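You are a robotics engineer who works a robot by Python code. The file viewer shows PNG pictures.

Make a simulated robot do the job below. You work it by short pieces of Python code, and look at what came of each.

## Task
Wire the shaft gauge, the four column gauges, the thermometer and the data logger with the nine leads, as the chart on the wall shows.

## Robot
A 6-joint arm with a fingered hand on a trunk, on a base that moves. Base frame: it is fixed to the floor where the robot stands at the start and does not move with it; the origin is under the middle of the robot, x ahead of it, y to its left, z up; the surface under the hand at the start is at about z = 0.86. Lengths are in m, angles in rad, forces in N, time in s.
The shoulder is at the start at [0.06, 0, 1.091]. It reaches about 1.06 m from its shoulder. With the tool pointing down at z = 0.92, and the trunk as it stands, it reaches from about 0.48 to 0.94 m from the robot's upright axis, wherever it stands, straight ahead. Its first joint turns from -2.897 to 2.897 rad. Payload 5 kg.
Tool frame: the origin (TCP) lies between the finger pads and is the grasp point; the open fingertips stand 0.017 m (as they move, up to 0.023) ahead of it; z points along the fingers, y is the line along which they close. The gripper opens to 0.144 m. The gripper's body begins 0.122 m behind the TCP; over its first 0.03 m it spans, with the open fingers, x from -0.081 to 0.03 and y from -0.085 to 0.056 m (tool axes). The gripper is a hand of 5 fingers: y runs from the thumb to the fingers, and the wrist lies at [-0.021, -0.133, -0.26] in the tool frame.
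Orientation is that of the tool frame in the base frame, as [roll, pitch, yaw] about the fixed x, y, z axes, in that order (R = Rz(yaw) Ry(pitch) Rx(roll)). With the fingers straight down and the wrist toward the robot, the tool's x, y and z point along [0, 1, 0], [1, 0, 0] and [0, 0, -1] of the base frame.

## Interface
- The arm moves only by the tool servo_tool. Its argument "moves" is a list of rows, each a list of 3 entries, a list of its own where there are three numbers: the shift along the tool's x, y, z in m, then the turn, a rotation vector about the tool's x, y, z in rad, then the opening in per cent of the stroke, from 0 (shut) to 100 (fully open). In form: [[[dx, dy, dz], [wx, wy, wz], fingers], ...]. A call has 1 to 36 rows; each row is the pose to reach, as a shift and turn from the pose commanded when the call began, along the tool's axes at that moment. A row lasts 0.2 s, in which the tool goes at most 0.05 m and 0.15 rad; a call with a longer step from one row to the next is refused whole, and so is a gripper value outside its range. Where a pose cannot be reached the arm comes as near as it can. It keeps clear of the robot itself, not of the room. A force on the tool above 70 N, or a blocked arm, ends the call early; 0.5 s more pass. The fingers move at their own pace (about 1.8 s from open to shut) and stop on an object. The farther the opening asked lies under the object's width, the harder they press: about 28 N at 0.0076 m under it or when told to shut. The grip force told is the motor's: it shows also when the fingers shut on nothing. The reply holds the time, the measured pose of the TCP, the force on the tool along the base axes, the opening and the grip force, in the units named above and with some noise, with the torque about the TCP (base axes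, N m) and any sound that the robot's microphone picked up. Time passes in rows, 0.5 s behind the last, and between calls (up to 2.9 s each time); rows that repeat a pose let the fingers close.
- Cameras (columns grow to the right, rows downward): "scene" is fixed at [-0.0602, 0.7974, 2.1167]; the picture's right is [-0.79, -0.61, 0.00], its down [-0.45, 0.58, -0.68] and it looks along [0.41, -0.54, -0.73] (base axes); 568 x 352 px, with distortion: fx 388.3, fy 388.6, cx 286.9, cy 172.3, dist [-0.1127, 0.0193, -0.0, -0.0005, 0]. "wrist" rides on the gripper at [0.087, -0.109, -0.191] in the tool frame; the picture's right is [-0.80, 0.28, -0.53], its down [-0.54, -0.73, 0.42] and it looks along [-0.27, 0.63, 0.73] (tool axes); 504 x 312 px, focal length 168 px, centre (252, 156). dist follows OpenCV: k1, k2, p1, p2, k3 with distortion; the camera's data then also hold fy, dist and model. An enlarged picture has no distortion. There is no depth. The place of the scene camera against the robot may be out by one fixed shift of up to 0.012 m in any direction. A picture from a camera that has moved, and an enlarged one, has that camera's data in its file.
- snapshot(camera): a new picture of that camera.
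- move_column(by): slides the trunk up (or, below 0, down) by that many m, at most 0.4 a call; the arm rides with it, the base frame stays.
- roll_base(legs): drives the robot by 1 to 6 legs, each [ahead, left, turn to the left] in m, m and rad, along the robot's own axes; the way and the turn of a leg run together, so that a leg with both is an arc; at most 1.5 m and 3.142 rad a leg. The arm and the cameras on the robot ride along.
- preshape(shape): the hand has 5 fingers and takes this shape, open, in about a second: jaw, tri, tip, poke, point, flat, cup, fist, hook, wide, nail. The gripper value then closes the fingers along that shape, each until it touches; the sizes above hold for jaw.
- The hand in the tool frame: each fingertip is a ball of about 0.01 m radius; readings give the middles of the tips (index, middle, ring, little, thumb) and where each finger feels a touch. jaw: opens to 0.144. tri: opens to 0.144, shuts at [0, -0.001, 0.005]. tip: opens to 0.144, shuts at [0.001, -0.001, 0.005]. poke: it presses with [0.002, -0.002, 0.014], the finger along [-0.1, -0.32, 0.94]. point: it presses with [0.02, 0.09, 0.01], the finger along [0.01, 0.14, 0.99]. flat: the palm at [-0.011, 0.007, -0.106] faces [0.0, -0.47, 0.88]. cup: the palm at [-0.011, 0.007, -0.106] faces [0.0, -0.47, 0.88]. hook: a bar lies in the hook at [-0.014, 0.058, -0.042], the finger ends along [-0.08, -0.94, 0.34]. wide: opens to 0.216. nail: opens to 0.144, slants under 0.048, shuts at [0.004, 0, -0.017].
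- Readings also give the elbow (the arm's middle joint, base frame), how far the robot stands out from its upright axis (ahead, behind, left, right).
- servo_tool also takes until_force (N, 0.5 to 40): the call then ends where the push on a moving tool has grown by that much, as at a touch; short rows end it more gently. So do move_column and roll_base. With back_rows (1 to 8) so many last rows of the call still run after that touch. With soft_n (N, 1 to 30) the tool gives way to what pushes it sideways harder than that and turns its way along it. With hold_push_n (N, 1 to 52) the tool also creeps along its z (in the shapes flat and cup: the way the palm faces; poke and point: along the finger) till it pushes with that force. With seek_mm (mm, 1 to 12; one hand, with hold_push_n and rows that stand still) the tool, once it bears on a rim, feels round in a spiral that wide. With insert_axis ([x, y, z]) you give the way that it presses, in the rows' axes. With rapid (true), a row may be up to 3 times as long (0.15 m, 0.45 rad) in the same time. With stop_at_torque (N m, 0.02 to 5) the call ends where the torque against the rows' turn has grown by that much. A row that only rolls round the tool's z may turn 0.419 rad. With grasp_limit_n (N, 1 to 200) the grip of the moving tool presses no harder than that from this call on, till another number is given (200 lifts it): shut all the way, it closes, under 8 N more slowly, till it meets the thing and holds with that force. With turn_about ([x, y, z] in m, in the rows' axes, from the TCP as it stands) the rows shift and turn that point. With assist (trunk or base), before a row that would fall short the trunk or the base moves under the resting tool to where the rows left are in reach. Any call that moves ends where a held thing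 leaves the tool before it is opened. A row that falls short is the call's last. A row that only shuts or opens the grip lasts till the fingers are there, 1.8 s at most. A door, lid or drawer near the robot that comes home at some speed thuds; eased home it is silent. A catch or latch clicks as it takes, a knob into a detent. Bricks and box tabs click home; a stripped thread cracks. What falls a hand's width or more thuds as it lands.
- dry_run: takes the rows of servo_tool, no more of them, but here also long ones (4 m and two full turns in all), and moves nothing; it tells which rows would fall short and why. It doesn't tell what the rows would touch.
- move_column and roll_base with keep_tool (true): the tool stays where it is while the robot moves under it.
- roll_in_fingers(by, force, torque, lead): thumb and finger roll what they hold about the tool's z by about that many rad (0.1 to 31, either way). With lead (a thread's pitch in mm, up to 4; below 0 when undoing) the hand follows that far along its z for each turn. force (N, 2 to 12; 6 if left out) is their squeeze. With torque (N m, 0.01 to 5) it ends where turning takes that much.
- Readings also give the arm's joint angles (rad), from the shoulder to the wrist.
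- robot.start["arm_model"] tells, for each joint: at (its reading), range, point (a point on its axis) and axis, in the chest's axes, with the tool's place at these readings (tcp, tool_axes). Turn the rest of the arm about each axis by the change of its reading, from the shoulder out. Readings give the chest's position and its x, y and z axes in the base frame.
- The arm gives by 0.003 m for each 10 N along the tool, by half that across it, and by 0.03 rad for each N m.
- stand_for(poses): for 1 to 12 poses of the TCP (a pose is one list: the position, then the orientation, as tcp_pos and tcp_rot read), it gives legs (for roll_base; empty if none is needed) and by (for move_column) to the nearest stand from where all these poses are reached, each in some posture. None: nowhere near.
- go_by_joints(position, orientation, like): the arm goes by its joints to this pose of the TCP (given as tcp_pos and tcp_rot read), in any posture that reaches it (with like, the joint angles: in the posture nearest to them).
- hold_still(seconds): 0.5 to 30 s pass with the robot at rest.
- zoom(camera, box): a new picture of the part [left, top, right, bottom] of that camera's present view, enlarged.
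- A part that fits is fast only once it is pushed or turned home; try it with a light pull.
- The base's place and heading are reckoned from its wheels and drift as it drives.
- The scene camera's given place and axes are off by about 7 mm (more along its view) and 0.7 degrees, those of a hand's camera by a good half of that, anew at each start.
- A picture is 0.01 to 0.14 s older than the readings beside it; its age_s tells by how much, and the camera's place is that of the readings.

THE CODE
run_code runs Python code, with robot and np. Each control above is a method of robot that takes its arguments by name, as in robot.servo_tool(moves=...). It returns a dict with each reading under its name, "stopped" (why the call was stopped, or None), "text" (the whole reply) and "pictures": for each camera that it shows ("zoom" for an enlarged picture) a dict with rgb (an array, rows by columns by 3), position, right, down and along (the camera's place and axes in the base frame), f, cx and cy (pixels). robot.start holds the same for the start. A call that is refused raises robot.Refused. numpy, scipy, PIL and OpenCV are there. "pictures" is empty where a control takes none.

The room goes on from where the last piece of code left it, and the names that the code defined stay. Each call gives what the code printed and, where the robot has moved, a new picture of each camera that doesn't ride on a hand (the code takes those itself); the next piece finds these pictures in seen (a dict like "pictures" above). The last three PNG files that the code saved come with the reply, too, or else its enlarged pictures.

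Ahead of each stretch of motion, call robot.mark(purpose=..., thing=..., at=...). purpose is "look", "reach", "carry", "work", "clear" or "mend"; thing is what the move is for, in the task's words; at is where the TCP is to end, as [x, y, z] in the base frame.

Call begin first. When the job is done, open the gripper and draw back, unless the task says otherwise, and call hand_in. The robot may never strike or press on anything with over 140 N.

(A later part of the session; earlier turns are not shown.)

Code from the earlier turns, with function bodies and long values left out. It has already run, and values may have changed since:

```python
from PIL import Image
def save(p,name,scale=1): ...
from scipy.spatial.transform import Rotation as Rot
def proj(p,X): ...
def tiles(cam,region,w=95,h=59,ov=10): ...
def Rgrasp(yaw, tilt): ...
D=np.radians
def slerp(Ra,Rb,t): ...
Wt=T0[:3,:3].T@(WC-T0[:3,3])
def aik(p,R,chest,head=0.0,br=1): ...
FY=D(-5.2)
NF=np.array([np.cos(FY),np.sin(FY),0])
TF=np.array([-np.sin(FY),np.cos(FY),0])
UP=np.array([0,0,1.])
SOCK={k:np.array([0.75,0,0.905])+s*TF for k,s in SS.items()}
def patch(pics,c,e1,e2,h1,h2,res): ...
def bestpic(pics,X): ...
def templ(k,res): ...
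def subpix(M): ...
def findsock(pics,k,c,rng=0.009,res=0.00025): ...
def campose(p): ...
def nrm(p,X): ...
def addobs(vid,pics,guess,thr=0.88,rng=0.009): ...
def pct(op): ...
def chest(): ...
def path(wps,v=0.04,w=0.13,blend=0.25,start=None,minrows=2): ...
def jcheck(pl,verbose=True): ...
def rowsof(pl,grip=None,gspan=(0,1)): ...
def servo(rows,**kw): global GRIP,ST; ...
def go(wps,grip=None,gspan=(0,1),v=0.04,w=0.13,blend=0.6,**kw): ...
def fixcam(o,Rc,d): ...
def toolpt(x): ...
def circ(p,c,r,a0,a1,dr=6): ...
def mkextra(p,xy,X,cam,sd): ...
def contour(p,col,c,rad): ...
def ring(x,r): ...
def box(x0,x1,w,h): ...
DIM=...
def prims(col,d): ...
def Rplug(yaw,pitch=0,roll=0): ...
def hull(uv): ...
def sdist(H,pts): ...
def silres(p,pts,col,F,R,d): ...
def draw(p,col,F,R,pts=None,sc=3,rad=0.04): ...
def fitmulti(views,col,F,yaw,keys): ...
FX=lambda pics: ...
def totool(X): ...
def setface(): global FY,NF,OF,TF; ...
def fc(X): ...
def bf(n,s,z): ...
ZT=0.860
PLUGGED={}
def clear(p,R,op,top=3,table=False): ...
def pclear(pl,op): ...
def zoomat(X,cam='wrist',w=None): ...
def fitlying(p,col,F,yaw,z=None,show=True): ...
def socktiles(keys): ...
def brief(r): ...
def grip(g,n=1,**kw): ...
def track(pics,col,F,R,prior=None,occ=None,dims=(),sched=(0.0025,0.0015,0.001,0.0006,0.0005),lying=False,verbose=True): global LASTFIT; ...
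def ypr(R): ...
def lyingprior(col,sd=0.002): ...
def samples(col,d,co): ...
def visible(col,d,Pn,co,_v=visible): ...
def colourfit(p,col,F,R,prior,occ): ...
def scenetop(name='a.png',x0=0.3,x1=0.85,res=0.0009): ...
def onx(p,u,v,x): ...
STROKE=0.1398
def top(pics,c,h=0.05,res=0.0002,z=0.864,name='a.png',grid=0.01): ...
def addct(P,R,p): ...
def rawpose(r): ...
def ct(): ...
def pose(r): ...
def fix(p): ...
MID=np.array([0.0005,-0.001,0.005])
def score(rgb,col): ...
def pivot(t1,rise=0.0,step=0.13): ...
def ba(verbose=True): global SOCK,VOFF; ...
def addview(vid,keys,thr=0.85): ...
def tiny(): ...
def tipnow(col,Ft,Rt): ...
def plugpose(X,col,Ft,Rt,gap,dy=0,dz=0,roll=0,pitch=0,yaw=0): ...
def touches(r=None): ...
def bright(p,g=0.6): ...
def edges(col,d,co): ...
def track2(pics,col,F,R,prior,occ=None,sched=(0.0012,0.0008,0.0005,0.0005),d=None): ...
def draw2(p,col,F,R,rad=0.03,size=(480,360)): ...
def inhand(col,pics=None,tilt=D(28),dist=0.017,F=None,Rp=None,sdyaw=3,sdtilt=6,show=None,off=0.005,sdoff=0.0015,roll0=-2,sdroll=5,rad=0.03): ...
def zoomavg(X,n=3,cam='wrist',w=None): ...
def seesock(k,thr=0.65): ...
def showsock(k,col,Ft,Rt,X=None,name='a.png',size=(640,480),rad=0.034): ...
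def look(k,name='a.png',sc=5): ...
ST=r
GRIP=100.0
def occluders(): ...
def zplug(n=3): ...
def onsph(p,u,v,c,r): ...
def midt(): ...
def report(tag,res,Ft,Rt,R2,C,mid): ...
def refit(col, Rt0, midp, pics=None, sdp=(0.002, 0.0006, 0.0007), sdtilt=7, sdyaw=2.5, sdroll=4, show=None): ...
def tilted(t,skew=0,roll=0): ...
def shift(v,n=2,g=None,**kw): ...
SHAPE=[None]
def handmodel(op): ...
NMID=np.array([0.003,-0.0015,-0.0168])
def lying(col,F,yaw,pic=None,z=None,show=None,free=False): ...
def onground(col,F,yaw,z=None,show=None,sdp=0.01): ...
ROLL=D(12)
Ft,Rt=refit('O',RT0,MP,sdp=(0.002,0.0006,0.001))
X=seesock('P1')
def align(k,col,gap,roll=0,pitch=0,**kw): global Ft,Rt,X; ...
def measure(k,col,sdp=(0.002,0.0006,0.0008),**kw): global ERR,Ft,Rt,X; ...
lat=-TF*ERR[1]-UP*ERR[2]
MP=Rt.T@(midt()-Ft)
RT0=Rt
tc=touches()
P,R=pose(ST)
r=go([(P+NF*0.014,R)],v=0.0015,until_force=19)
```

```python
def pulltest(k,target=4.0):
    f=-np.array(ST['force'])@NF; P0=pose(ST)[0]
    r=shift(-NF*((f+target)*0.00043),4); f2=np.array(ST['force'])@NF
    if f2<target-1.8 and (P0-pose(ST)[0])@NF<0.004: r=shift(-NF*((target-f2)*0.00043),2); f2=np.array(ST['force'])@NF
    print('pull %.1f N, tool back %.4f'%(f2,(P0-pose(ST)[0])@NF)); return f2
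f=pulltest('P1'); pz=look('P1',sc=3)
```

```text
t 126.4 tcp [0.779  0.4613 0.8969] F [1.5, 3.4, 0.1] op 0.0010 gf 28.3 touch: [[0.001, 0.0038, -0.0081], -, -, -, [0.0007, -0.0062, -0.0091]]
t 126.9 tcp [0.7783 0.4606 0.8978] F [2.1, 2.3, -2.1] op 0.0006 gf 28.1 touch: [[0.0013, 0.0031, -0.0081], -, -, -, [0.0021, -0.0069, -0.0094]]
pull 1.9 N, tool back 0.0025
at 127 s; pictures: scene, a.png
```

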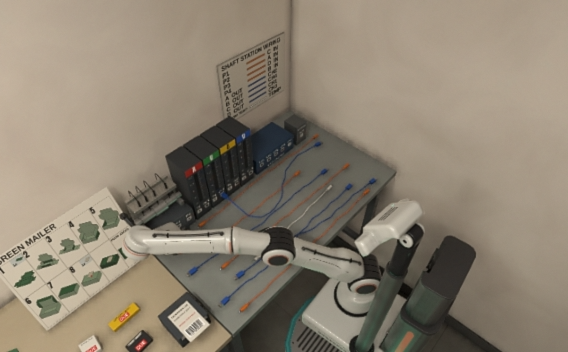

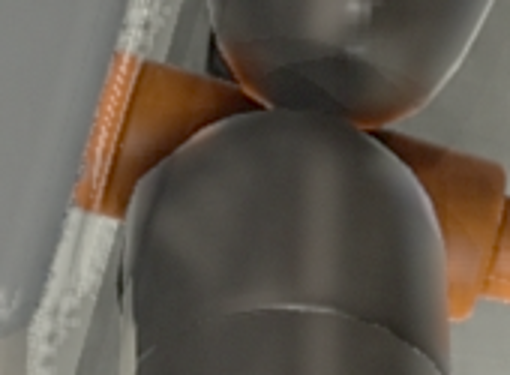

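```python
r=shift(-NF*0.002,2)
def gapof(k,col):
    # gap between plug body and plate, from the wrist camera
    P,R=pose(ST); p=zoomavg(SOCK[k]-NF*0.012,2); return p
pz=look('P1',sc=3); f=np.array(r['force'])@NF
if f>2.5:
    PLUGGED['P1']='O'
    def release(k,nxt,op=0.024,side=0.0):
        P,R=pose(ST); robot.mark(purpose='clear',thing='plug in '+k,at=list(P-NF*0.02+[0,0,0.035]))
        P1=P+NF*0.001; pl=[(P1,R,0),(P1+TF*side*0.5,R,0),(P1+TF*side,R,0)]+path([(P1+TF*side-NF*0.008+[0,0,0.022],R)]+nxt,start=(P1+TF*side,R),v=0.035,w=0.12,blend=0.5)
        assert jcheck(pl,False); rows=rowsof(pl)
        for row in rows: row[2]=pct(op)
        return servo(rows)
    r=release('P1',[(bf(0.10,0.40,0.97),Rgrasp(FY,D(28)))])
    S3=scenetop('b.png')
```

```text
t 127.6 tcp [0.7764 0.4608 0.8982] F [3.7, 3.2, -1.4] op 0.0003 gf 28.1 touch: [[0.0022, 0.003, -0.0087], -, -, -, [0.0035, -0.0086, -0.0082]]
t 132.3 tcp [0.6847 0.4079 0.9687] F [-0.1, 0.0, 0.6] op 0.0259 gf 0.1
at 132 s; pictures: scene, a.png, b.png
```

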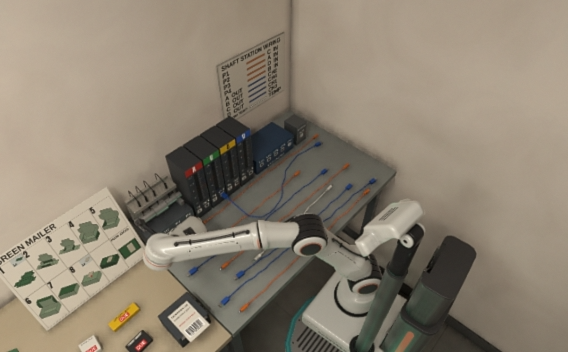

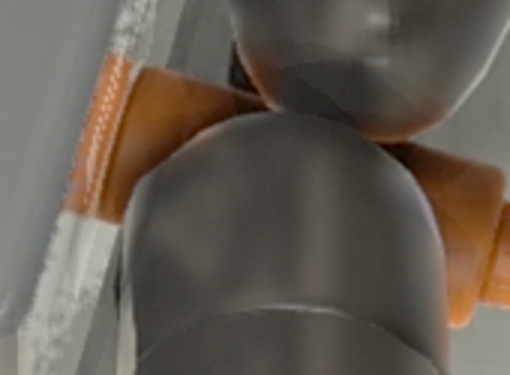

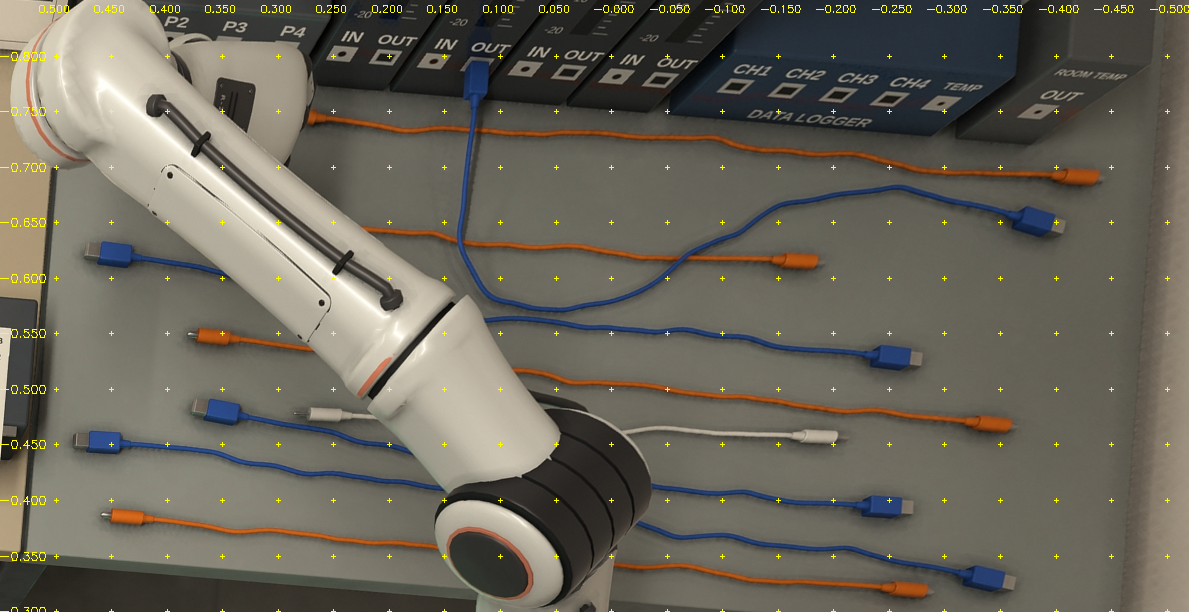

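```python
Rk=Rgrasp(D(18),D(28)); tipk=np.array([0,0.055,0.005]); hook=bf(0.0135,0.259,ZT+0.0125)
pk=hook-Rk@tipk; SHAPE[0]='tip'; print(clear(pk,Rk,0.09,table=True)); SHAPE[0]=None
robot.mark(purpose='reach',thing='first orange lead, cord at its left plug',at=list(pk))
r=go([(pk-Rk[:,2]*0.05,Rk)],grip=pct(0.09),gspan=(0,0.5),v=0.025); print(r['fingertips'])
c=bf(0.04,0.29,0.865); pz=zoomavg(c,2,w=150); top([bright(pz,0.8)],c,h=0.1,res=0.0003,z=0.866,name='a.png',grid=0.02)
F,yaw=lying('O',np.array([0.748,0.302]),D(85))
```

```text
[(0.0024, 'table', 0), (0.0029, 'cols', 0), (0.0187, 'shaft', 0)]
t 134.3 tcp [0.7183 0.303  0.9215] F [0.1, -0.5, 1.2] op 0.0917 gf 0.0
[[0.0006, 0.0557, 0.0058], [-0.0123, -0.0061, -0.068], [-0.0355, -0.0106, -0.0791], [-0.0516, -0.0124, -0.0877], [-0.0006, -0.0575, 0.0033]]
lying [0.7469 0.2953 0.866 ] yaw 85.0 nsz [0.0302 0.2938 0.866 ] med 0.00022
 fit [0.7471 0.2959 0.8659] [84.9  0.  -0. ] nsz [0.0301 0.2944 0.8659] n 19 -37
at 134 s; pictures: scene, a.png
```

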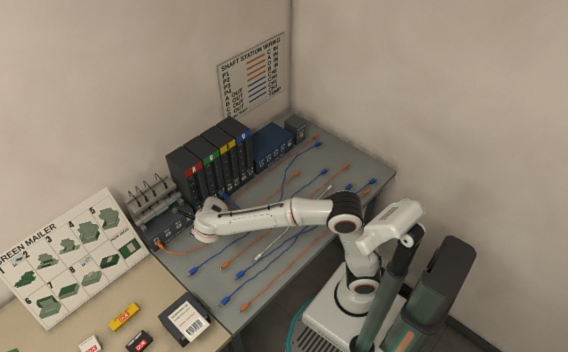

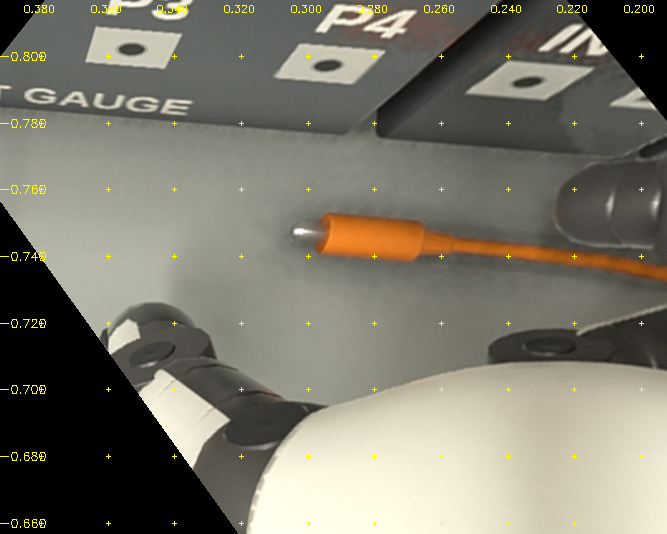

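```python
Rk=Rgrasp(D(18),D(28)); Rk=Rot.from_rotvec(np.array([np.cos(D(18)),np.sin(D(18)),0])*D(3)).as_matrix()@Rk
tipk=np.array(ST['fingertips'][0]); hook=bf(0.0145,0.256,ZT+0.0118); pk=hook-Rk@tipk
r=go([(pk-Rk[:,2]*0.02,Rk),(pk,Rk)],v=0.01,blend=0.3,until_force=4); print(fc(toolpt(r['fingertips'][0])))
robot.mark(purpose='work',thing='draw the first orange lead out from the fronts',at=list(pk-NF*0.055+TF*0.012))
P,R=pose(ST)
r=go([(P-NF*0.055+TF*0.012,R)],v=0.012)
c=bf(0.06,0.28,0.865); pz=zoomavg(c,2,w=150); top([bright(pz,0.8)],c,h=0.1,res=0.0003,z=0.866,name='a.png',grid=0.02);
```

```text
t 136.7 tcp [0.7387 0.3081 0.8802] F [-0.3, -0.4, 1.4] op 0.0919 gf 0.0 touch: [[-0.007, 0.0599, 0.0157], -, -, -, -]
[0.0151 0.2561 0.8725]
t 138.5 tcp [0.6848 0.3237 0.8797] F [1.1, 0.1, 2.0] op 0.0934 gf 0.0 touch: [[-0.0072, 0.0592, 0.0145], -, -, -, -]
at 139 s; pictures: scene, a.png
```

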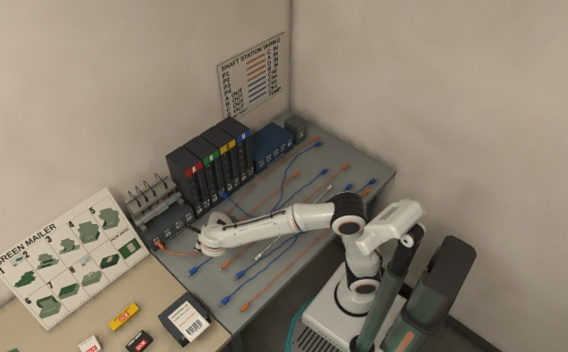

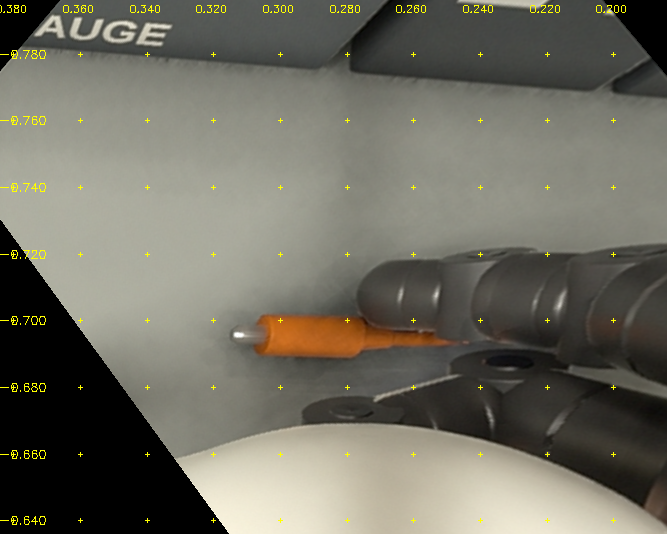

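```python
P,R=pose(ST); F=np.array([0.687,0.305,0.866]); yaw=D(90)
def pinchpose(F,yaw,dist=0.018,tilt=D(28),skew=0,h=0.013):
    R=Rgrasp(yaw+skew,tilt); G=F-Rplug(yaw)[:,0]*dist; return np.r_[G[:2],ZT+h]-R@(NMID if (SHAPE[0] or ST['shape'])=='nail' else MID),R
def hoverof(pg,R,back=0.022,up=0.026):
    a=R[:,0]*[1,1,0]; a/=np.linalg.norm(a); return pg-a*back+UP*up+R[:,1]*-0.006
pg,Rg=pinchpose(F,yaw); print(clear(pg,Rg,0.022))
robot.mark(purpose='reach',thing='first orange lead, left plug',at=list(pg))
wps=[(P-NF*0.007+UP*0.0005,R),(P-NF*0.005+UP*0.035,R),(hoverof(pg,Rg)+[-0.015,0.02,0.02],slerp(R,Rg,0.5)),(hoverof(pg,Rg),Rg)]
pl=path(wps,v=0.015,w=0.12,blend=0.4); jcheck(pl); print([clear(p,R_,0.05,1)[0][0] for p,R_,_ in pl],[round(s,1) for _,_,s in pl])
r=go(wps,grip=pct(0.021),gspan=(0.2,0.35),v=0.015,w=0.12,blend=0.4); print(r['fingertips'])
F,yaw=lying('O',F,yaw,show='a.png')
```

```text
[(0.0123, 'cols', 9), (0.0151, 'shaft', 9), (0.0211, 'BO', 56)]
rows 15 ok True dq [0.07 0.06 0.   0.08 0.37 0.14 0.48] min [-0.67 -0.13  0.    1.81 -1.2   0.4  -0.48] max [-0.08  0.17  0.    2.13  0.62  1.35  2.12]
[0.0709, 0.073, 0.0721, 0.0683, 0.0631, 0.0571, 0.0516, 0.0467, 0.0405, 0.0324, 0.0249, 0.0184, 0.0128, 0.0096, 0.0081] [0.9, 1.3, 1.8, 2.1, 2.3, 2.5, 2.7, 2.9, 3.1, 3.3, 3.4, 3.6, 3.8, 3.9, 4.0]
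t 142.2 tcp [0.6829 0.2697 0.8839] F [0.4, -0.3, 0.0] op 0.0223 gf 0.1
[[0.0046, 0.0214, -0.0163], [-0.0124, -0.0058, -0.0677], [-0.0348, -0.0096, -0.0777], [-0.0508, -0.012, -0.0871], [0.0034, -0.0215, -0.0178]]
lying [0.6921 0.3077 0.866 ] yaw 90.4 nsz [0.0858 0.3016 0.866 ] med 0.00017
 fit [0.6921 0.3075 0.866 ] [90.5  0.   0. ] nsz [0.0859 0.3015 0.866 ] n 19 -39
at 142 s; pictures: scene, a.png
```

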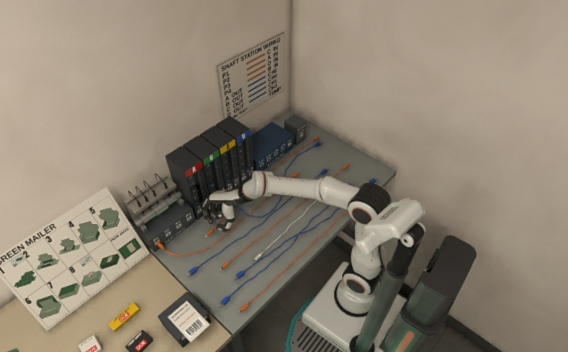

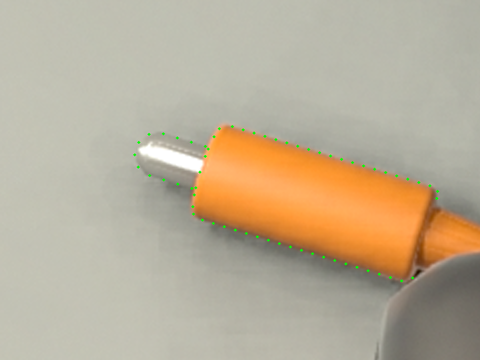

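```python
def pick(col,F,yaw,dist=0.018,tilt=D(28),skew=0,z=None,h=0.0115,show='a.png'):
    global Ft,Rt,MP,RT0
    pg,R=pinchpose(F,yaw,dist,tilt,skew,h); print('clear',clear(pg,R,ST['opening'],2))
    r=go([(pg+UP*0.016,R),(pg+UP*0.006,R)],v=0.012,blend=0.3)
    r=go([(pg-UP*0.003,R)],v=0.003,until_force=3); print(' z',pose(ST)[0][2])
    r=grip(0,3,grasp_limit_n=5,hold_push_n=3); print(' z',pose(ST)[0][2],r['fingertips'][0],r['fingertips'][4])
    Ft,Rt,MP=onground(col,F,yaw,z=z,show=show); RT0=Rt
def carry(k,col,via,roll=0,gap=0.008,pitch=0,v=0.025,limit=6.5,lift=0.02,blend=0.8):
    global X,MP,RT0
    pt,Rtg=plugpose(k,col,Ft,Rt,gap,roll=roll,pitch=pitch); ph_,_=plugpose(k,col,Ft,Rt,-DIM[col]['Lp']-0.002,roll=roll); print('at home',clear(ph_,Rtg,0.004 if col!='B' else 0.012))
    P,R=pose(ST); wps=[(P+UP*lift,R)]+[(bf(*c),slerp(R,Rtg,t)) for c,t in via]+[(pt-NF*0.02,Rtg),(pt,Rtg)]
    pl=path(wps,v=v,w=0.1,blend=blend); print('path',pclear(pl,0.012),len(pl))
    robot.mark(purpose='carry',thing=THING+' to '+k,at=list(ph_))
    r=go(wps,v=v,w=0.1,blend=blend,grasp_limit_n=limit); X=SOCK[k]
    assert not r['stopped']
pick('O',F,yaw)
```

```text
clear [(0.0072, 'cols', 9), (0.009, 'shaft', 9)]
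t 143.7 tcp [0.6943 0.2951 0.8599] F [-0.8, 0.5, -0.7] op 0.0223 gf 0.0
t 145.3 tcp [0.6931 0.2936 0.8552] F [0.2, -0.2, 1.7] op 0.0222 gf 0.1 touch: [-, -, -, -, [-0.0031, -0.0192, -0.0068]] stopped in row 5: the force on the tool changed by as much as was asked; the commanded pose now lies on the row's line, as far along as the tool got
 z 0.8552244834790989
t 147.2 tcp [0.6924 0.2942 0.8542] F [0.8, -1.3, 2.7] op 0.0058 gf 5.1 mean force: [0.01, -0.4, 2.37] touch: [[0.0031, 0.0042, -0.0127], -, -, -, [0.0005, -0.0093, -0.0132]]
 z 0.8542344069291441 [0.0049, 0.0113, -0.0162] [0.0028, -0.0143, -0.0175]
ground n9 [-17, -17] pinch [-0.0179  0.0016  0.0049] tilt 28.0 skew -3.0 roll 0.1 ypr [93.1 -0.  -0. ]
at 147 s; pictures: scene, a.png
```

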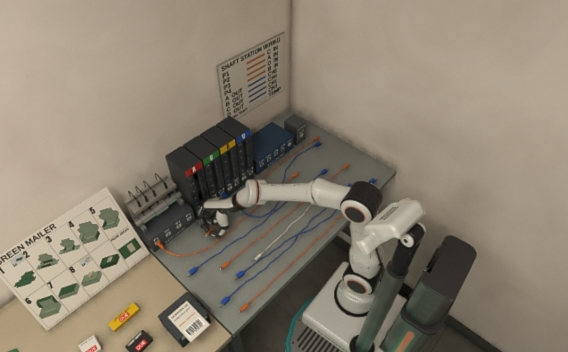

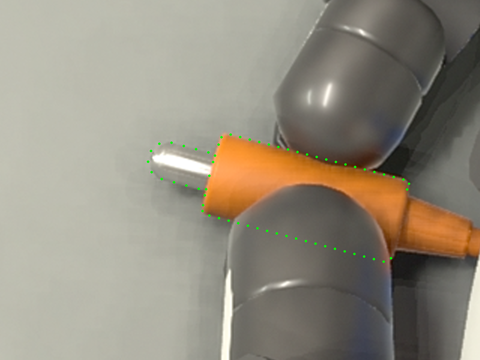

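```python
THING='first orange lead, left plug'; ROLL=D(4)
carry('P3','O',[((0.095,0.335,0.90),0.6)],roll=ROLL)
MP=MP+[0,0,0.0012]
measure('P3','O',sdp=(0.002,0.0004,0.0012)); showsock('P3','O',Ft,Rt,X)
```

```text
at home [(0.0057, 'shaft', 15), (0.0245, 'cols', 9), (0.0376, 'P1', 19)]
path ((0.0119, 'cols', 9), 0) 20
t 152.3 tcp [0.7531 0.3655 0.8942] F [-0.4, -0.1, 0.4] op 0.0031 gf 3.2 touch: [[0.0026, 0.0042, -0.0099], -, -, -, [0.004, -0.007, -0.0066]]
refit n12 [-13, -12, -12, -10] pinch [-0.0179  0.0014  0.0077] tilt 22.7 skew -1.4 roll 0.3 ypr [-6.2  5.3  4.3]
socket P3 seen 0.85 off (n,s) [-0.  -2.8]
tip-sock [5.6 4.  0.2]
at 155 s; pictures: scene, a.png
```

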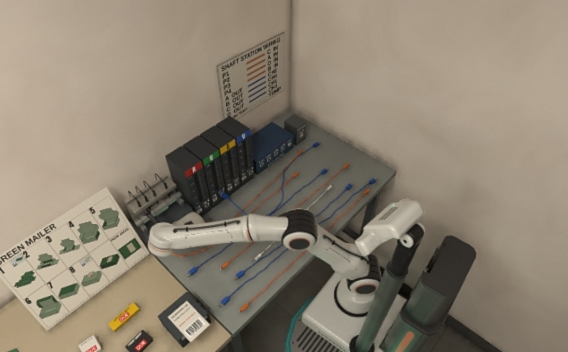

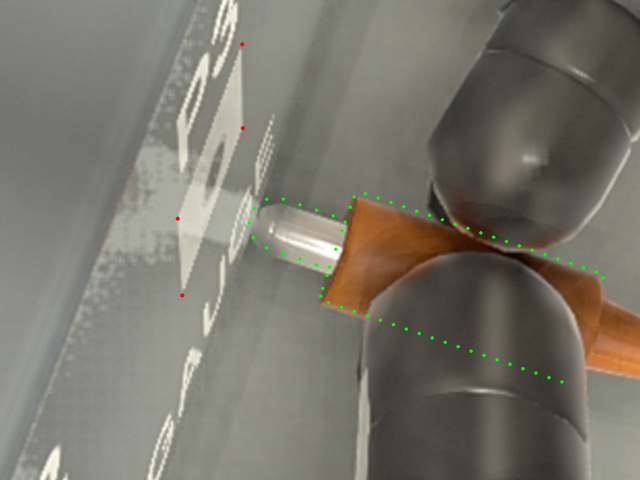

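```python
pzz=zplug(6); P,R=pose(ST)
def crop(p,X,w=150,h=90,sc=6,dx=45,g=0.7):
    u,v=proj(p,X); l,t=int(u-dx-15),int(v-h/2+5); return np.array(Image.fromarray(bright(p,g)['rgb'].astype(np.uint8)).crop((l,t,l+w+60,t+h)).resize(((w+60)*sc,h*sc),Image.BICUBIC))
Image.fromarray(crop(pzz,P+R@Ft)).save('a.png'); print(Rt.T@(totool(pzz['position'])-Ft),ST['fingertips'],ST['touch'])
```

```text
[-0.0039  0.1092  0.1971] [[0.0045, 0.0122, -0.0156], [-0.0116, -0.0048, -0.077], [-0.0347, -0.0081, -0.0867], [-0.0516, -0.0105, -0.0949], [0.004, -0.0151, -0.0176]] [[0.0026, 0.0042, -0.0099], None, None, None, [0.004, -0.007, -0.0066]]
at 159 s; pictures: a.png
```

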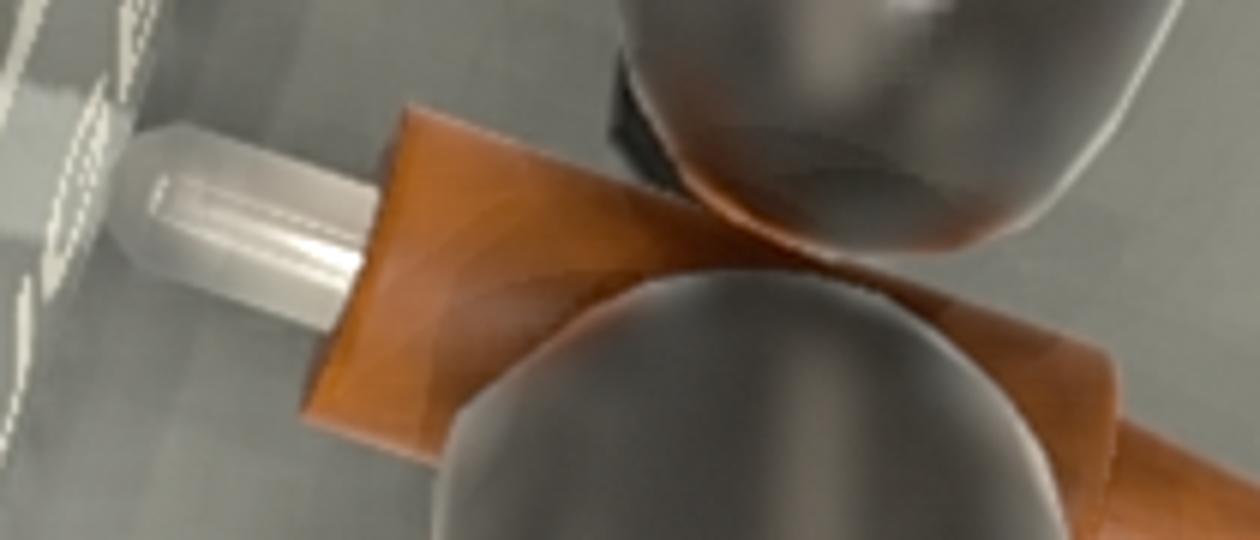

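```python
DIM['O'].update(rp=0.0028,Lp=0.0098)
_edges0=edges
def edges(col,d,co):
    if col=='B': return _edges0(col,d,co)
    E=[]; v=co.copy(); v[0]=0; v/=np.linalg.norm(v); s=np.array([0,-v[2],v[1]]); ex=np.array([1.,0,0])
    def line(a,b,w):
        l=np.linalg.norm(b-a); n=max(3,int(l/0.0007)); t=np.linspace(0,1,n)[:,None]; E.append((a+(b-a)*t,np.tile((b-a)/l,(n,1)),w,'s'))
    def arc(x,r,a0,a1,w):
        a=np.linspace(a0,a1,6)[:,None]; E.append((x*ex+r*(np.cos(a)*v+np.sin(a)*s),-np.sin(a)*v+np.cos(a)*s,w,'s'))
    for sg in(-1,1):
        line(-0.001*ex+sg*d['r']*s,(-d['L']+0.001)*ex+sg*d['r']*s,1); line(0.0015*ex+sg*d['rp']*s,(d['Lp']-d['rp'])*ex+sg*d['rp']*s,0.5)
    r=d['r']-0.0001
    for sg in(-1,1):
        if co[0]>0: arc(0,r,np.pi+sg*0.62,np.pi+sg*1.15,1.2)
        else: arc(0,r,sg*0.62,sg*1.15,1.2)
        arc(-d['L'],r,sg*0.8,sg*1.2,0.6) if co[0]>-d['L'] else arc(-d['L'],r,np.pi+sg*0.8,np.pi+sg*1.2,0.6)
    if co[0]>0: arc(0,d['rp'],-0.9,0.9,1.4)
    else: arc(0,r,-0.4,0.4,1.4)
    c=np.array([d['Lp']-d['rp'],0,0]); u=co-c; u/=np.linalg.norm(u); e=ex-u*(u@ex); e/=np.linalg.norm(e); s2=np.cross(u,e)
    a=np.linspace(-0.6,0.6,5)[:,None]; E.append((c+d['rp']*(np.cos(a)*e+np.sin(a)*s2),-np.sin(a)*e+np.cos(a)*s2,0.2,'s'))
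    return E
Ft,Rt=refit('O',RT0,MP,pics=[pzz],sdp=(0.002,0.0004,0.0012),sdyaw=4)
RT0=Rt; MP=Rt.T@(midt()-Ft)
pt,Rtg=plugpose(X,'O',Ft,Rt,0.004,roll=ROLL,pitch=D(1)); r=go([(pt,Rtg)],v=0.008,w=0.05,grasp_limit_n=14)
measure('P3','O',sdp=(0.002,0.0004,0.0012),sdyaw=4); showsock('P3','O',Ft,Rt,X)
```

```text
refit n13 [-16, -16, -16, -11] pinch [-0.0172  0.0012  0.0092] tilt 18.4 skew -3.0 roll 0.6 ypr [-4.9  9.6  4.3]
t 163.7 tcp [0.753  0.3611 0.895 ] F [0.6, -0.9, -0.6] op 0.0027 gf 5.7 touch: [[0.0006, 0.0042, -0.0086], -, -, -, [-0.0002, -0.0072, -0.0092]]
refit n12 [-20, -20, -19, -19] pinch [-0.0167  0.0013  0.0098] tilt 18.1 skew -3.5 roll 0.6 ypr [-4.9  1.3  4. ]
socket not seen 0.17894099652767181
tip-sock [ 4.  -0.2 -2.7]
at 164 s; pictures: scene, a.png
```

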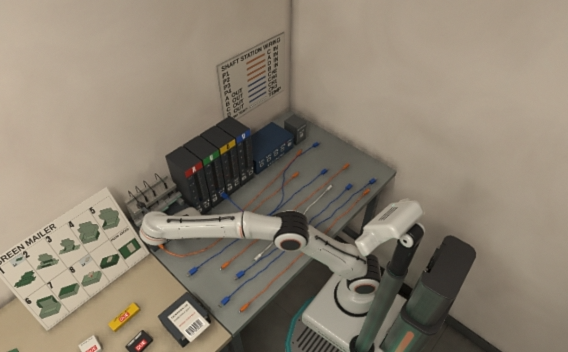

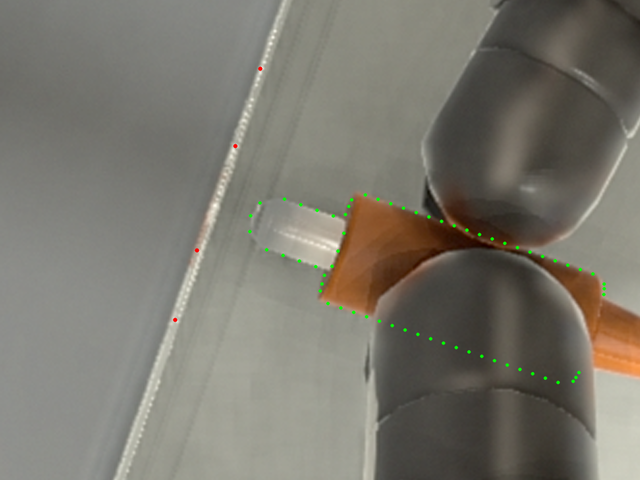

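```python
def enter(k,col,dz=0.0,force=3.5,depth=0.005):
    robot.mark(purpose='work',thing='push '+THING+' into '+k,at=list(pose(ST)[0]+NF*(ERR[0]+DIM[col]['Lp'])))
    P,R=pose(ST); lat=-TF*ERR[1]-UP*(ERR[2]-dz); n0=ERR[0]
    r=go([(P+lat+NF*max(n0-0.002,0),R),(P+lat+NF*(n0+depth),R)],v=0.0015,blend=0.2,until_force=force); print('depth by hand %.4f'%((pose(ST)[0]-P)@NF-n0))
enter('P3','O',dz=-0.0003)
measure('P3','O',sdp=(0.002,0.0004,0.0012),sdyaw=4); showsock('P3','O',Ft,Rt,X)
```

```text
t 166.5 tcp [0.7618 0.3618 0.8995] F [-1.0, 0.9, 0.2] op 0.0026 gf 13.9 touch: [[-0.0011, 0.0039, -0.0076], -, -, -, [0.0001, -0.0066, -0.0081]] stopped in row 9: the force on the tool changed by as much as was asked; the commanded pose now lies on the row's line, as far along as the tool got
depth by hand 0.0047
refit n10 [-19, -18, -18, -11] pinch [-0.0161  0.0014  0.0093] tilt 25.6 skew -3.0 roll 0.2 ypr [-4.8 -5.9  4. ]
socket not seen 0
tip-sock [-2.8  1.2 -1. ]
at 166 s; pictures: scene, a.png
```

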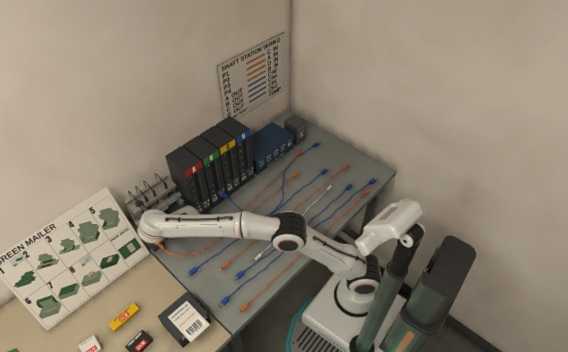

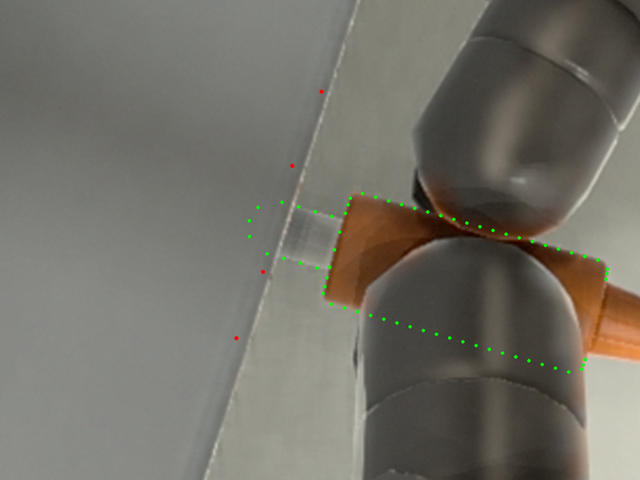

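```python
def servo(rows,**kw):
    global ST,GRIP
    P0,R0=pose(ST); v0=ST.get('var',0.00058**2); f0=np.linalg.norm(ST['force'])
    r=robot.servo_tool(moves=rows,**kw); ST=r; GRIP=rows[-1][2]; P,R=pose(r); vm=0.00058**2; r['var']=vm
    if not r['stopped'] and 'hold_push_n' not in kw and f0<2.2 and np.linalg.norm(r['force'])<2.2:
        d=np.array(rows[-1][0]); vp=v0+0.00025**2+(0.012*np.linalg.norm(d))**2+(0.003*np.linalg.norm(rows[-1][1]))**2; Pp=P0+R0@d
        if np.linalg.norm(Pp-P)<4*np.sqrt(vp+vm): k=vp/(vp+vm); r['fused']=(Pp+k*(P-Pp),R); r['var']=vp*(1-k)
    brief(r); return r
def press(k,col,level=None,force=19,limit=28,reach=0.016):
    level=np.zeros(3) if level is None else level
    r=shift(level+NF*0.001,3,grasp_limit_n=limit); P,R=pose(ST)
    r=go([(P+NF*reach,R)],v=0.002,until_force=force); print('torque',r['torque'],'adv %.4f'%((pose(ST)[0]-P)@NF)); return 'snap' in r['text']
snap=press('P3','O',UP*-0.002); pz=look('P3',sc=3)
```

```text
t 167.5 tcp [0.7616 0.3621 0.8975] F [-5.4, 0.9, 0.5] op 0.0016 gf 27.5 touch: [[0.0002, 0.004, -0.0071], -, -, -, [0.0018, -0.0073, -0.0072]]
t 170.6 tcp [0.7713 0.3616 0.8969] F [-5.3, 0.4, 0.6] op 0.0013 gf 28.1 touch: [[0.0, 0.0056, -0.008], -, -, -, [-0.0015, -0.0056, -0.0086]] heard: snap stopped in row 11: the force on the tool changed by as much as was asked; the commanded pose now lies on the row's line, as far along as the tool got
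torque [-0.01, -0.06, 0.03] adv 0.0096
at 171 s; pictures: scene, a.png
```

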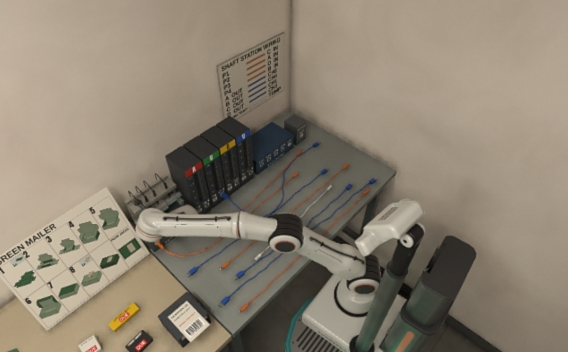

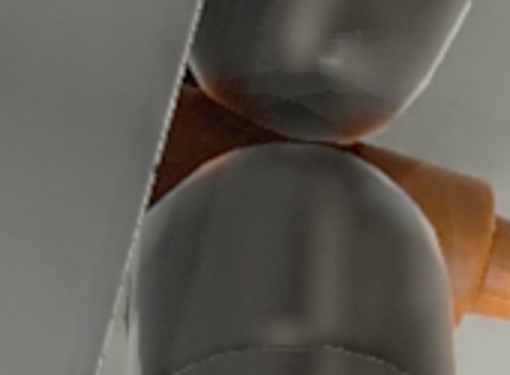

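```python
def pulltest(k,target=4.0):
    f=-np.array(ST['force'])@NF; P0=pose(ST)[0]
    r=shift(-NF*((f+target)*0.00043+0.0018),4); f2=np.array(ST['force'])@NF
    if f2<2.3 and (P0-pose(ST)[0])@NF<0.005: r=shift(-NF*0.002,2); f2=np.array(ST['force'])@NF
    print('pull %.1f N, tool back %.4f'%(f2,(P0-pose(ST)[0])@NF)); return f2
def release(k,nxt,op=0.022,side=0.0,v=0.04,blend=0.5):
    P,R=pose(ST); robot.mark(purpose='clear',thing='plug in '+k,at=list(P-NF*0.02+[0,0,0.035]))
    f=np.array(ST['force'])@NF; P1=P+NF*max(f,0)*0.0003
    pl=[(P1,R,0),(P1+TF*side*0.5,R,0),(P1+TF*side,R,0)]+path([(P1+TF*side-NF*0.008+[0,0,0.022],R)]+nxt,start=(P1+TF*side,R),v=v,w=0.12,blend=blend)
    assert jcheck(pl,False); rows=rowsof(pl)
    for row in rows: row[2]=pct(op)
    return servo(rows)
f=pulltest('P3')
if f>2.3:
    PLUGGED['P3']='O'
    r=release('P3',[(bf(0.09,0.33,0.96),Rgrasp(FY,D(28)))])
    ps_=zoomavg(np.array([0.615,-0.172,0.866]),2,'scene'); F,yaw=lying('O',np.array([0.615,-0.186]),D(-92),pic=ps_)
    S3=scenetop('b.png')
```

```text
t 171.7 tcp [0.7699 0.3613 0.8969] F [7.3, 2.3, -2.1] op 0.0009 gf 27.9 touch: [[0.001, 0.0035, -0.0077], -, -, -, [0.0013, -0.0057, -0.0099]]
pull 7.1 N, tool back 0.0013
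t 173.9 tcp [0.6862 0.3357 0.9611] F [-0.4, -0.2, -0.1] op 0.0231 gf 0.0
lying [ 0.6145 -0.1708  0.866 ] yaw -93.7 nsz [ 0.1236 -0.1816  0.866 ] med 0.00012
 fit [ 0.6147 -0.1707  0.866 ] [-93.5  -0.   -0. ] nsz [ 0.1234 -0.1815  0.866 ] n 20 -8
at 174 s; pictures: scene, b.png
```

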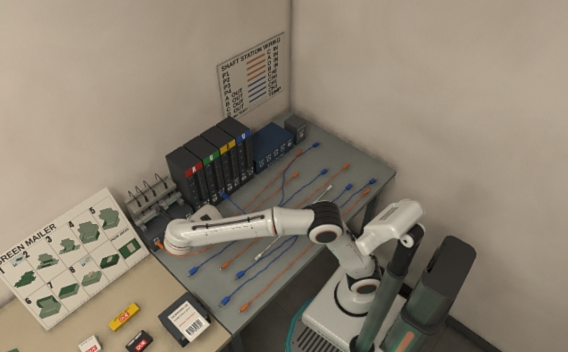

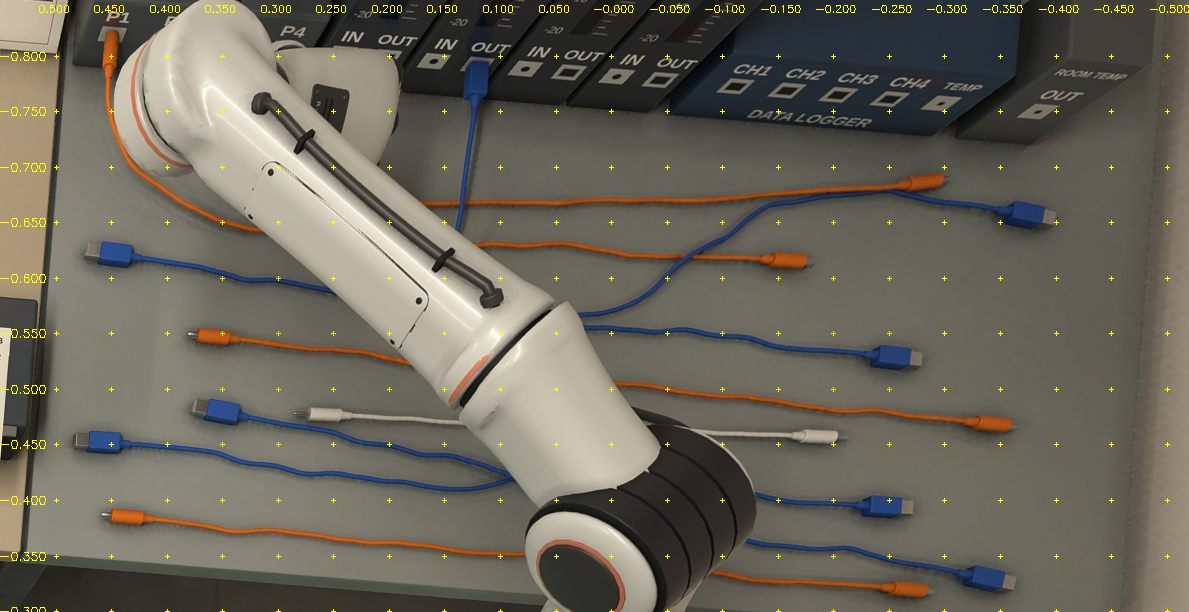

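```python
TILT=D(31); pg,Rg=pinchpose(F,yaw,tilt=TILT); print(aik(pg,Rg,chest()),clear(pg,Rg,0.022,table=True))
robot.mark(purpose='reach',thing='second orange lead, right plug',at=list(pg))
P,R=pose(ST)
wps=[(bf(0.13,0.05,0.97),slerp(R,Rg,0.3)),(hoverof(pg,Rg)+[0,0.02,0.03],Rg),(hoverof(pg,Rg),Rg)]
pl=path(wps,v=0.045,w=0.14,blend=0.8); jcheck(pl); print(pclear(pl,0.024))
r=go(wps,v=0.045,w=0.14,blend=0.8)
F,yaw=lying('O',F,yaw,show='a.png')
```

```text
[ 0.1761  0.6263  0.      1.278  -1.4254  2.3874  2.3198] [(-0.06, 'cols', 63), (0.0026, 'table', 0), (0.0314, 'logger', 61)]
rows 17 ok True dq [0.07 0.07 0.   0.08 0.04 0.09 0.04] min [-0.73  0.1   0.    1.22 -1.57  1.98  1.95] max [ 0.14  0.62  0.    1.72 -1.4   2.57  2.21]
((-0.06, 'cols', 63), 15)
t 178.0 tcp [ 0.6091 -0.0624  0.9292] F [-0.3, -0.3, 0.7] op 0.0231 gf 0.1 the wrist leant on something, up to 43 N stops so far: 1 stopped in row 15: the arm was blocked (hand on something outside); the commanded pose is now the measured one
lying [ 0.6116 -0.1732  0.866 ] yaw -93.9 nsz [ 0.1262 -0.1843  0.866 ] med 0.00011
 fit [ 0.6117 -0.1733  0.866 ] [-93.9   0.   -0. ] nsz [ 0.1261 -0.1844  0.866 ] n 20 -42
at 178 s; pictures: scene, a.png
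```

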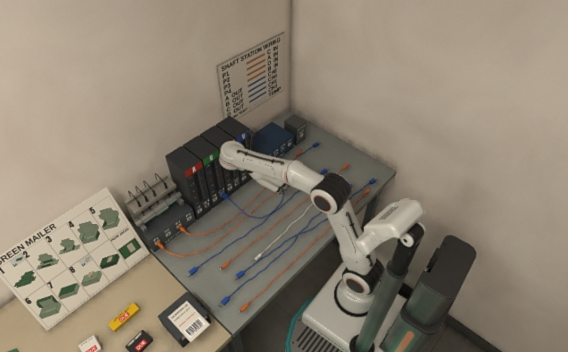

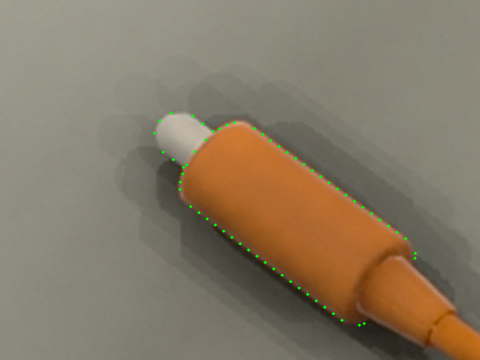

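```python
print(ST['text']); 
def go(wps,grip=None,gspan=(0,1),v=0.04,w=0.13,blend=0.6,margin=0.0,**kw):
    pl=path(wps,v,w,blend)
    assert jcheck(pl,False); assert len(pl)<=36,len(pl)
    op=ST['opening'] if grip is None else min(ST['opening'],grip/100*STROKE); c0=clear(*pose(ST),op,1)[0][0]
    c=pclear(pl,op); assert c[0][0]>min(margin,c0-0.001),('CLEARANCE',c)
    return servo(rowsof(pl,grip,gspan),**kw)
Sx=FX(tiles('scene',[150,110,310,235]))
for k in ('AI','AO','BI','CI','CO','DI','DO','CH1','CH4'):
    f=findsock(Sx,k,SOCK[k]); print(k,f and (round(f[1],2),((fc(f[0])-fc(SOCK[k]))*1000).round(1)))
save(zoomat(np.array([0.76,0.03,1.08]),'scene'),'a.png',1.6)
P,R=pose(ST); print(fc(P+R@Wt),clear(P,R,0.022))
```

```text
time: 178.0
tcp_pos: [0.6088, -0.0607, 0.9295]
tcp_rot: [3.135, -0.533, -1.305]
force: [-0.3, -0.3, 0.7]
torque: [0.03, 0.0, 0.01]
opening: 0.0231
finger_force: 0.1
shape: nail
fingertips: [[0.0046, 0.0223, -0.0152], [-0.014, -0.0062, -0.0677], [-0.0363, -0.0104, -0.0794], [-0.0525, -0.0124, -0.0879], [0.0027, -0.0218, -0.0184]]
joint angles: [-0.035, 0.375, 0.0, 1.468, -1.489, 2.384, 2.189]
elbow: [0.2932, 0.1035, 1.2172]
joints allow a turn about the tool's z of: [0.873, -2.618]
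the wrist leant on something, up to 43 N
trunk travel left (down, up): [-0.31, 0.28]
robot x, y, heading: [0.0687, 0.0965, 0.0]
stands out: [0.7, 0.319, 0.319, 0.319]
chest position: [0.0684, 0.0979, 0.9009]
chest axes: [[1.0, 0.0007, -0.0011], [-0.0007, 1.0, -0.0004], [0.0011, 0.0004, 1.0]]
stops so far: 1
stopped in row 15: the arm was blocked (hand on something outside); the commanded pose is now the measured one
AI (0.99, array([ 0. , -0. ,  0.4]))
AO (0.97, array([ 0. , -0.1,  0.3]))
BI (0.98, array([ 0. , -0. ,  0.4]))
CI (0.98, array([-0. ,  0. ,  0.3]))
CO (0.97, array([0. , 0. , 0.3]))
DI (0.98, array([0. , 0. , 0.1]))
DO (0.17, array([ 0. , -7.6, -1.9]))
CH1 (0.13, array([-0. ,  3.7, -7.7]))
CH4 (0.95, array([ 0. , -0. ,  0.2]))
[0.0627 0.113  1.142 ] [(0.003, 'cols', 63), (0.0787, 'logger', 19), (0.1467, 'shafttop', 63)]
at 178 s; pictures: a.png
```

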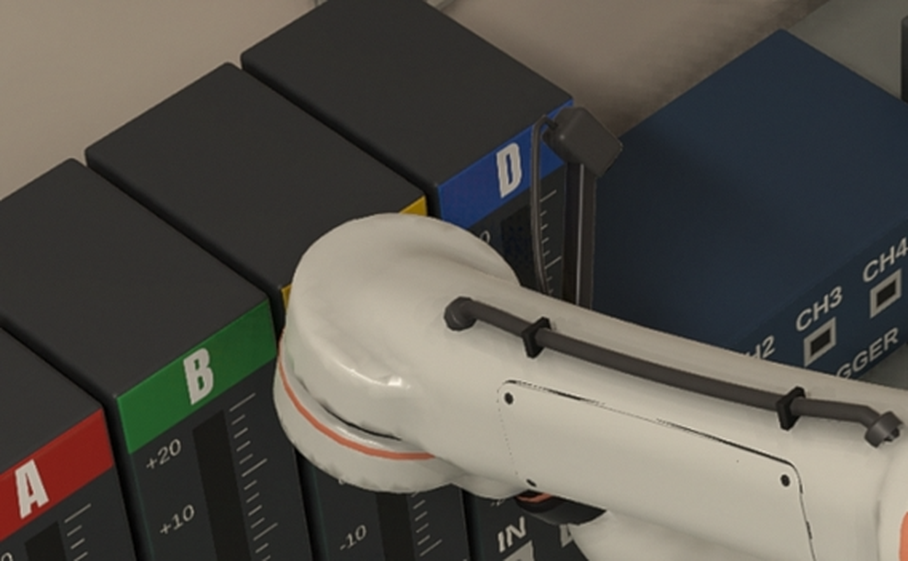

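```python
_hm2=handmodel
def handmodel(op):
    S=_hm2(op); S[60:64,3]=[0.045,0.052,0.062,0.068]; return S
def wtop(c,h=0.16,res=0.0004,name='a.png',z=0.863,w=150):
    pics=[]
    for dx in(-0.5,0.5):
        for dy in(-0.6,0,0.6): pics.append(bright(fix(zoomat(np.array([c[0]+dx*h*0.8,c[1]+dy*h,z]),w=w)),0.85))
    return top(pics,c,h=h,res=res,z=z,name=name,grid=0.05 if h>0.1 else 0.02)
wtop(np.array([0.62,-0.22,0.86]),h=0.2,res=0.0004);
```

```text
at 178 s; pictures: a.png
```

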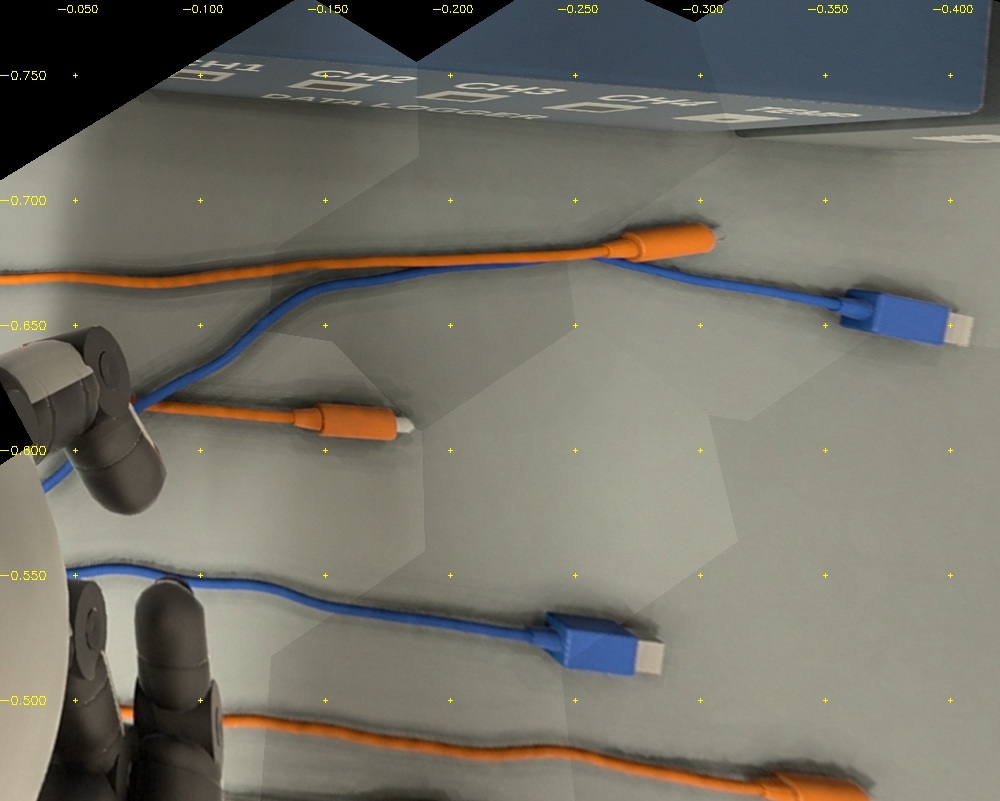

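```python
def Rroll(yaw,tilt,roll): return Rot.from_rotvec(np.array([np.cos(yaw),np.sin(yaw),0])*roll).as_matrix()@Rgrasp(yaw,tilt)
Rk=Rroll(D(-40),D(25),D(-7)); tipk=np.array([-0.0006,-0.0575,0.0033]); hook=np.array([0.6305,-0.122,ZT+0.0145]); pk=hook-Rk@tipk
SHAPE[0]='tip'; print(clear(pk,Rk,0.09,table=True))
robot.mark(purpose='reach',thing='second orange lead, cord at its right plug',at=list(pk))
r=go([(pk+UP*0.035,Rk)],grip=pct(0.09),gspan=(0,0.3),v=0.02,w=0.1); print(r['fingertips'])
pk=hook-Rk@np.array(r['fingertips'][4])
r=go([(pk+UP*0.01,Rk),(pk-UP*0.002,Rk)],v=0.006,blend=0.2,until_force=3); print(toolpt(r['fingertips'][4]))
robot.mark(purpose='work',thing='draw the second orange lead outward to turn its plug',at=list(pk+[-0.055,0.052,0]))
P,R=pose(ST); r=go([(P+[-0.055,0.052,0.0003],R)],v=0.014)
wtop(np.array([0.62,-0.16,0.86]),h=0.14,res=0.0004);
```

```text
[(0.0031, 'table', 15), (0.0619, 'cols', 64), (0.1001, 'logger', 15)]
t 180.7 tcp [ 0.5948 -0.1651  0.9201] F [-0.7, 0.2, -0.1] op 0.0899 gf 0.1 stops so far: 1
[[-0.0001, 0.0564, 0.0063], [-0.0123, -0.0052, -0.067], [-0.0363, -0.0104, -0.0794], [-0.0525, -0.0124, -0.0879], [-0.0007, -0.0568, 0.0049]]
t 183.4 tcp [ 0.5921 -0.1629  0.8858] F [-1.2, 0.3, 2.0] op 0.0941 gf 0.2 touch: [-, -, -, -, [-0.0085, -0.0626, 0.016]] stops so far: 1 stopped in row 9: the force on the tool changed by as much as was asked; the commanded pose now lies on the row's line, as far along as the tool got
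[ 0.6305 -0.1208  0.8739]
t 185.3 tcp [ 0.5376 -0.111   0.885 ] F [-0.3, -1.4, 0.4] op 0.0903 gf 0.1 stops so far: 1
at 185 s; pictures: scene, a.png
```

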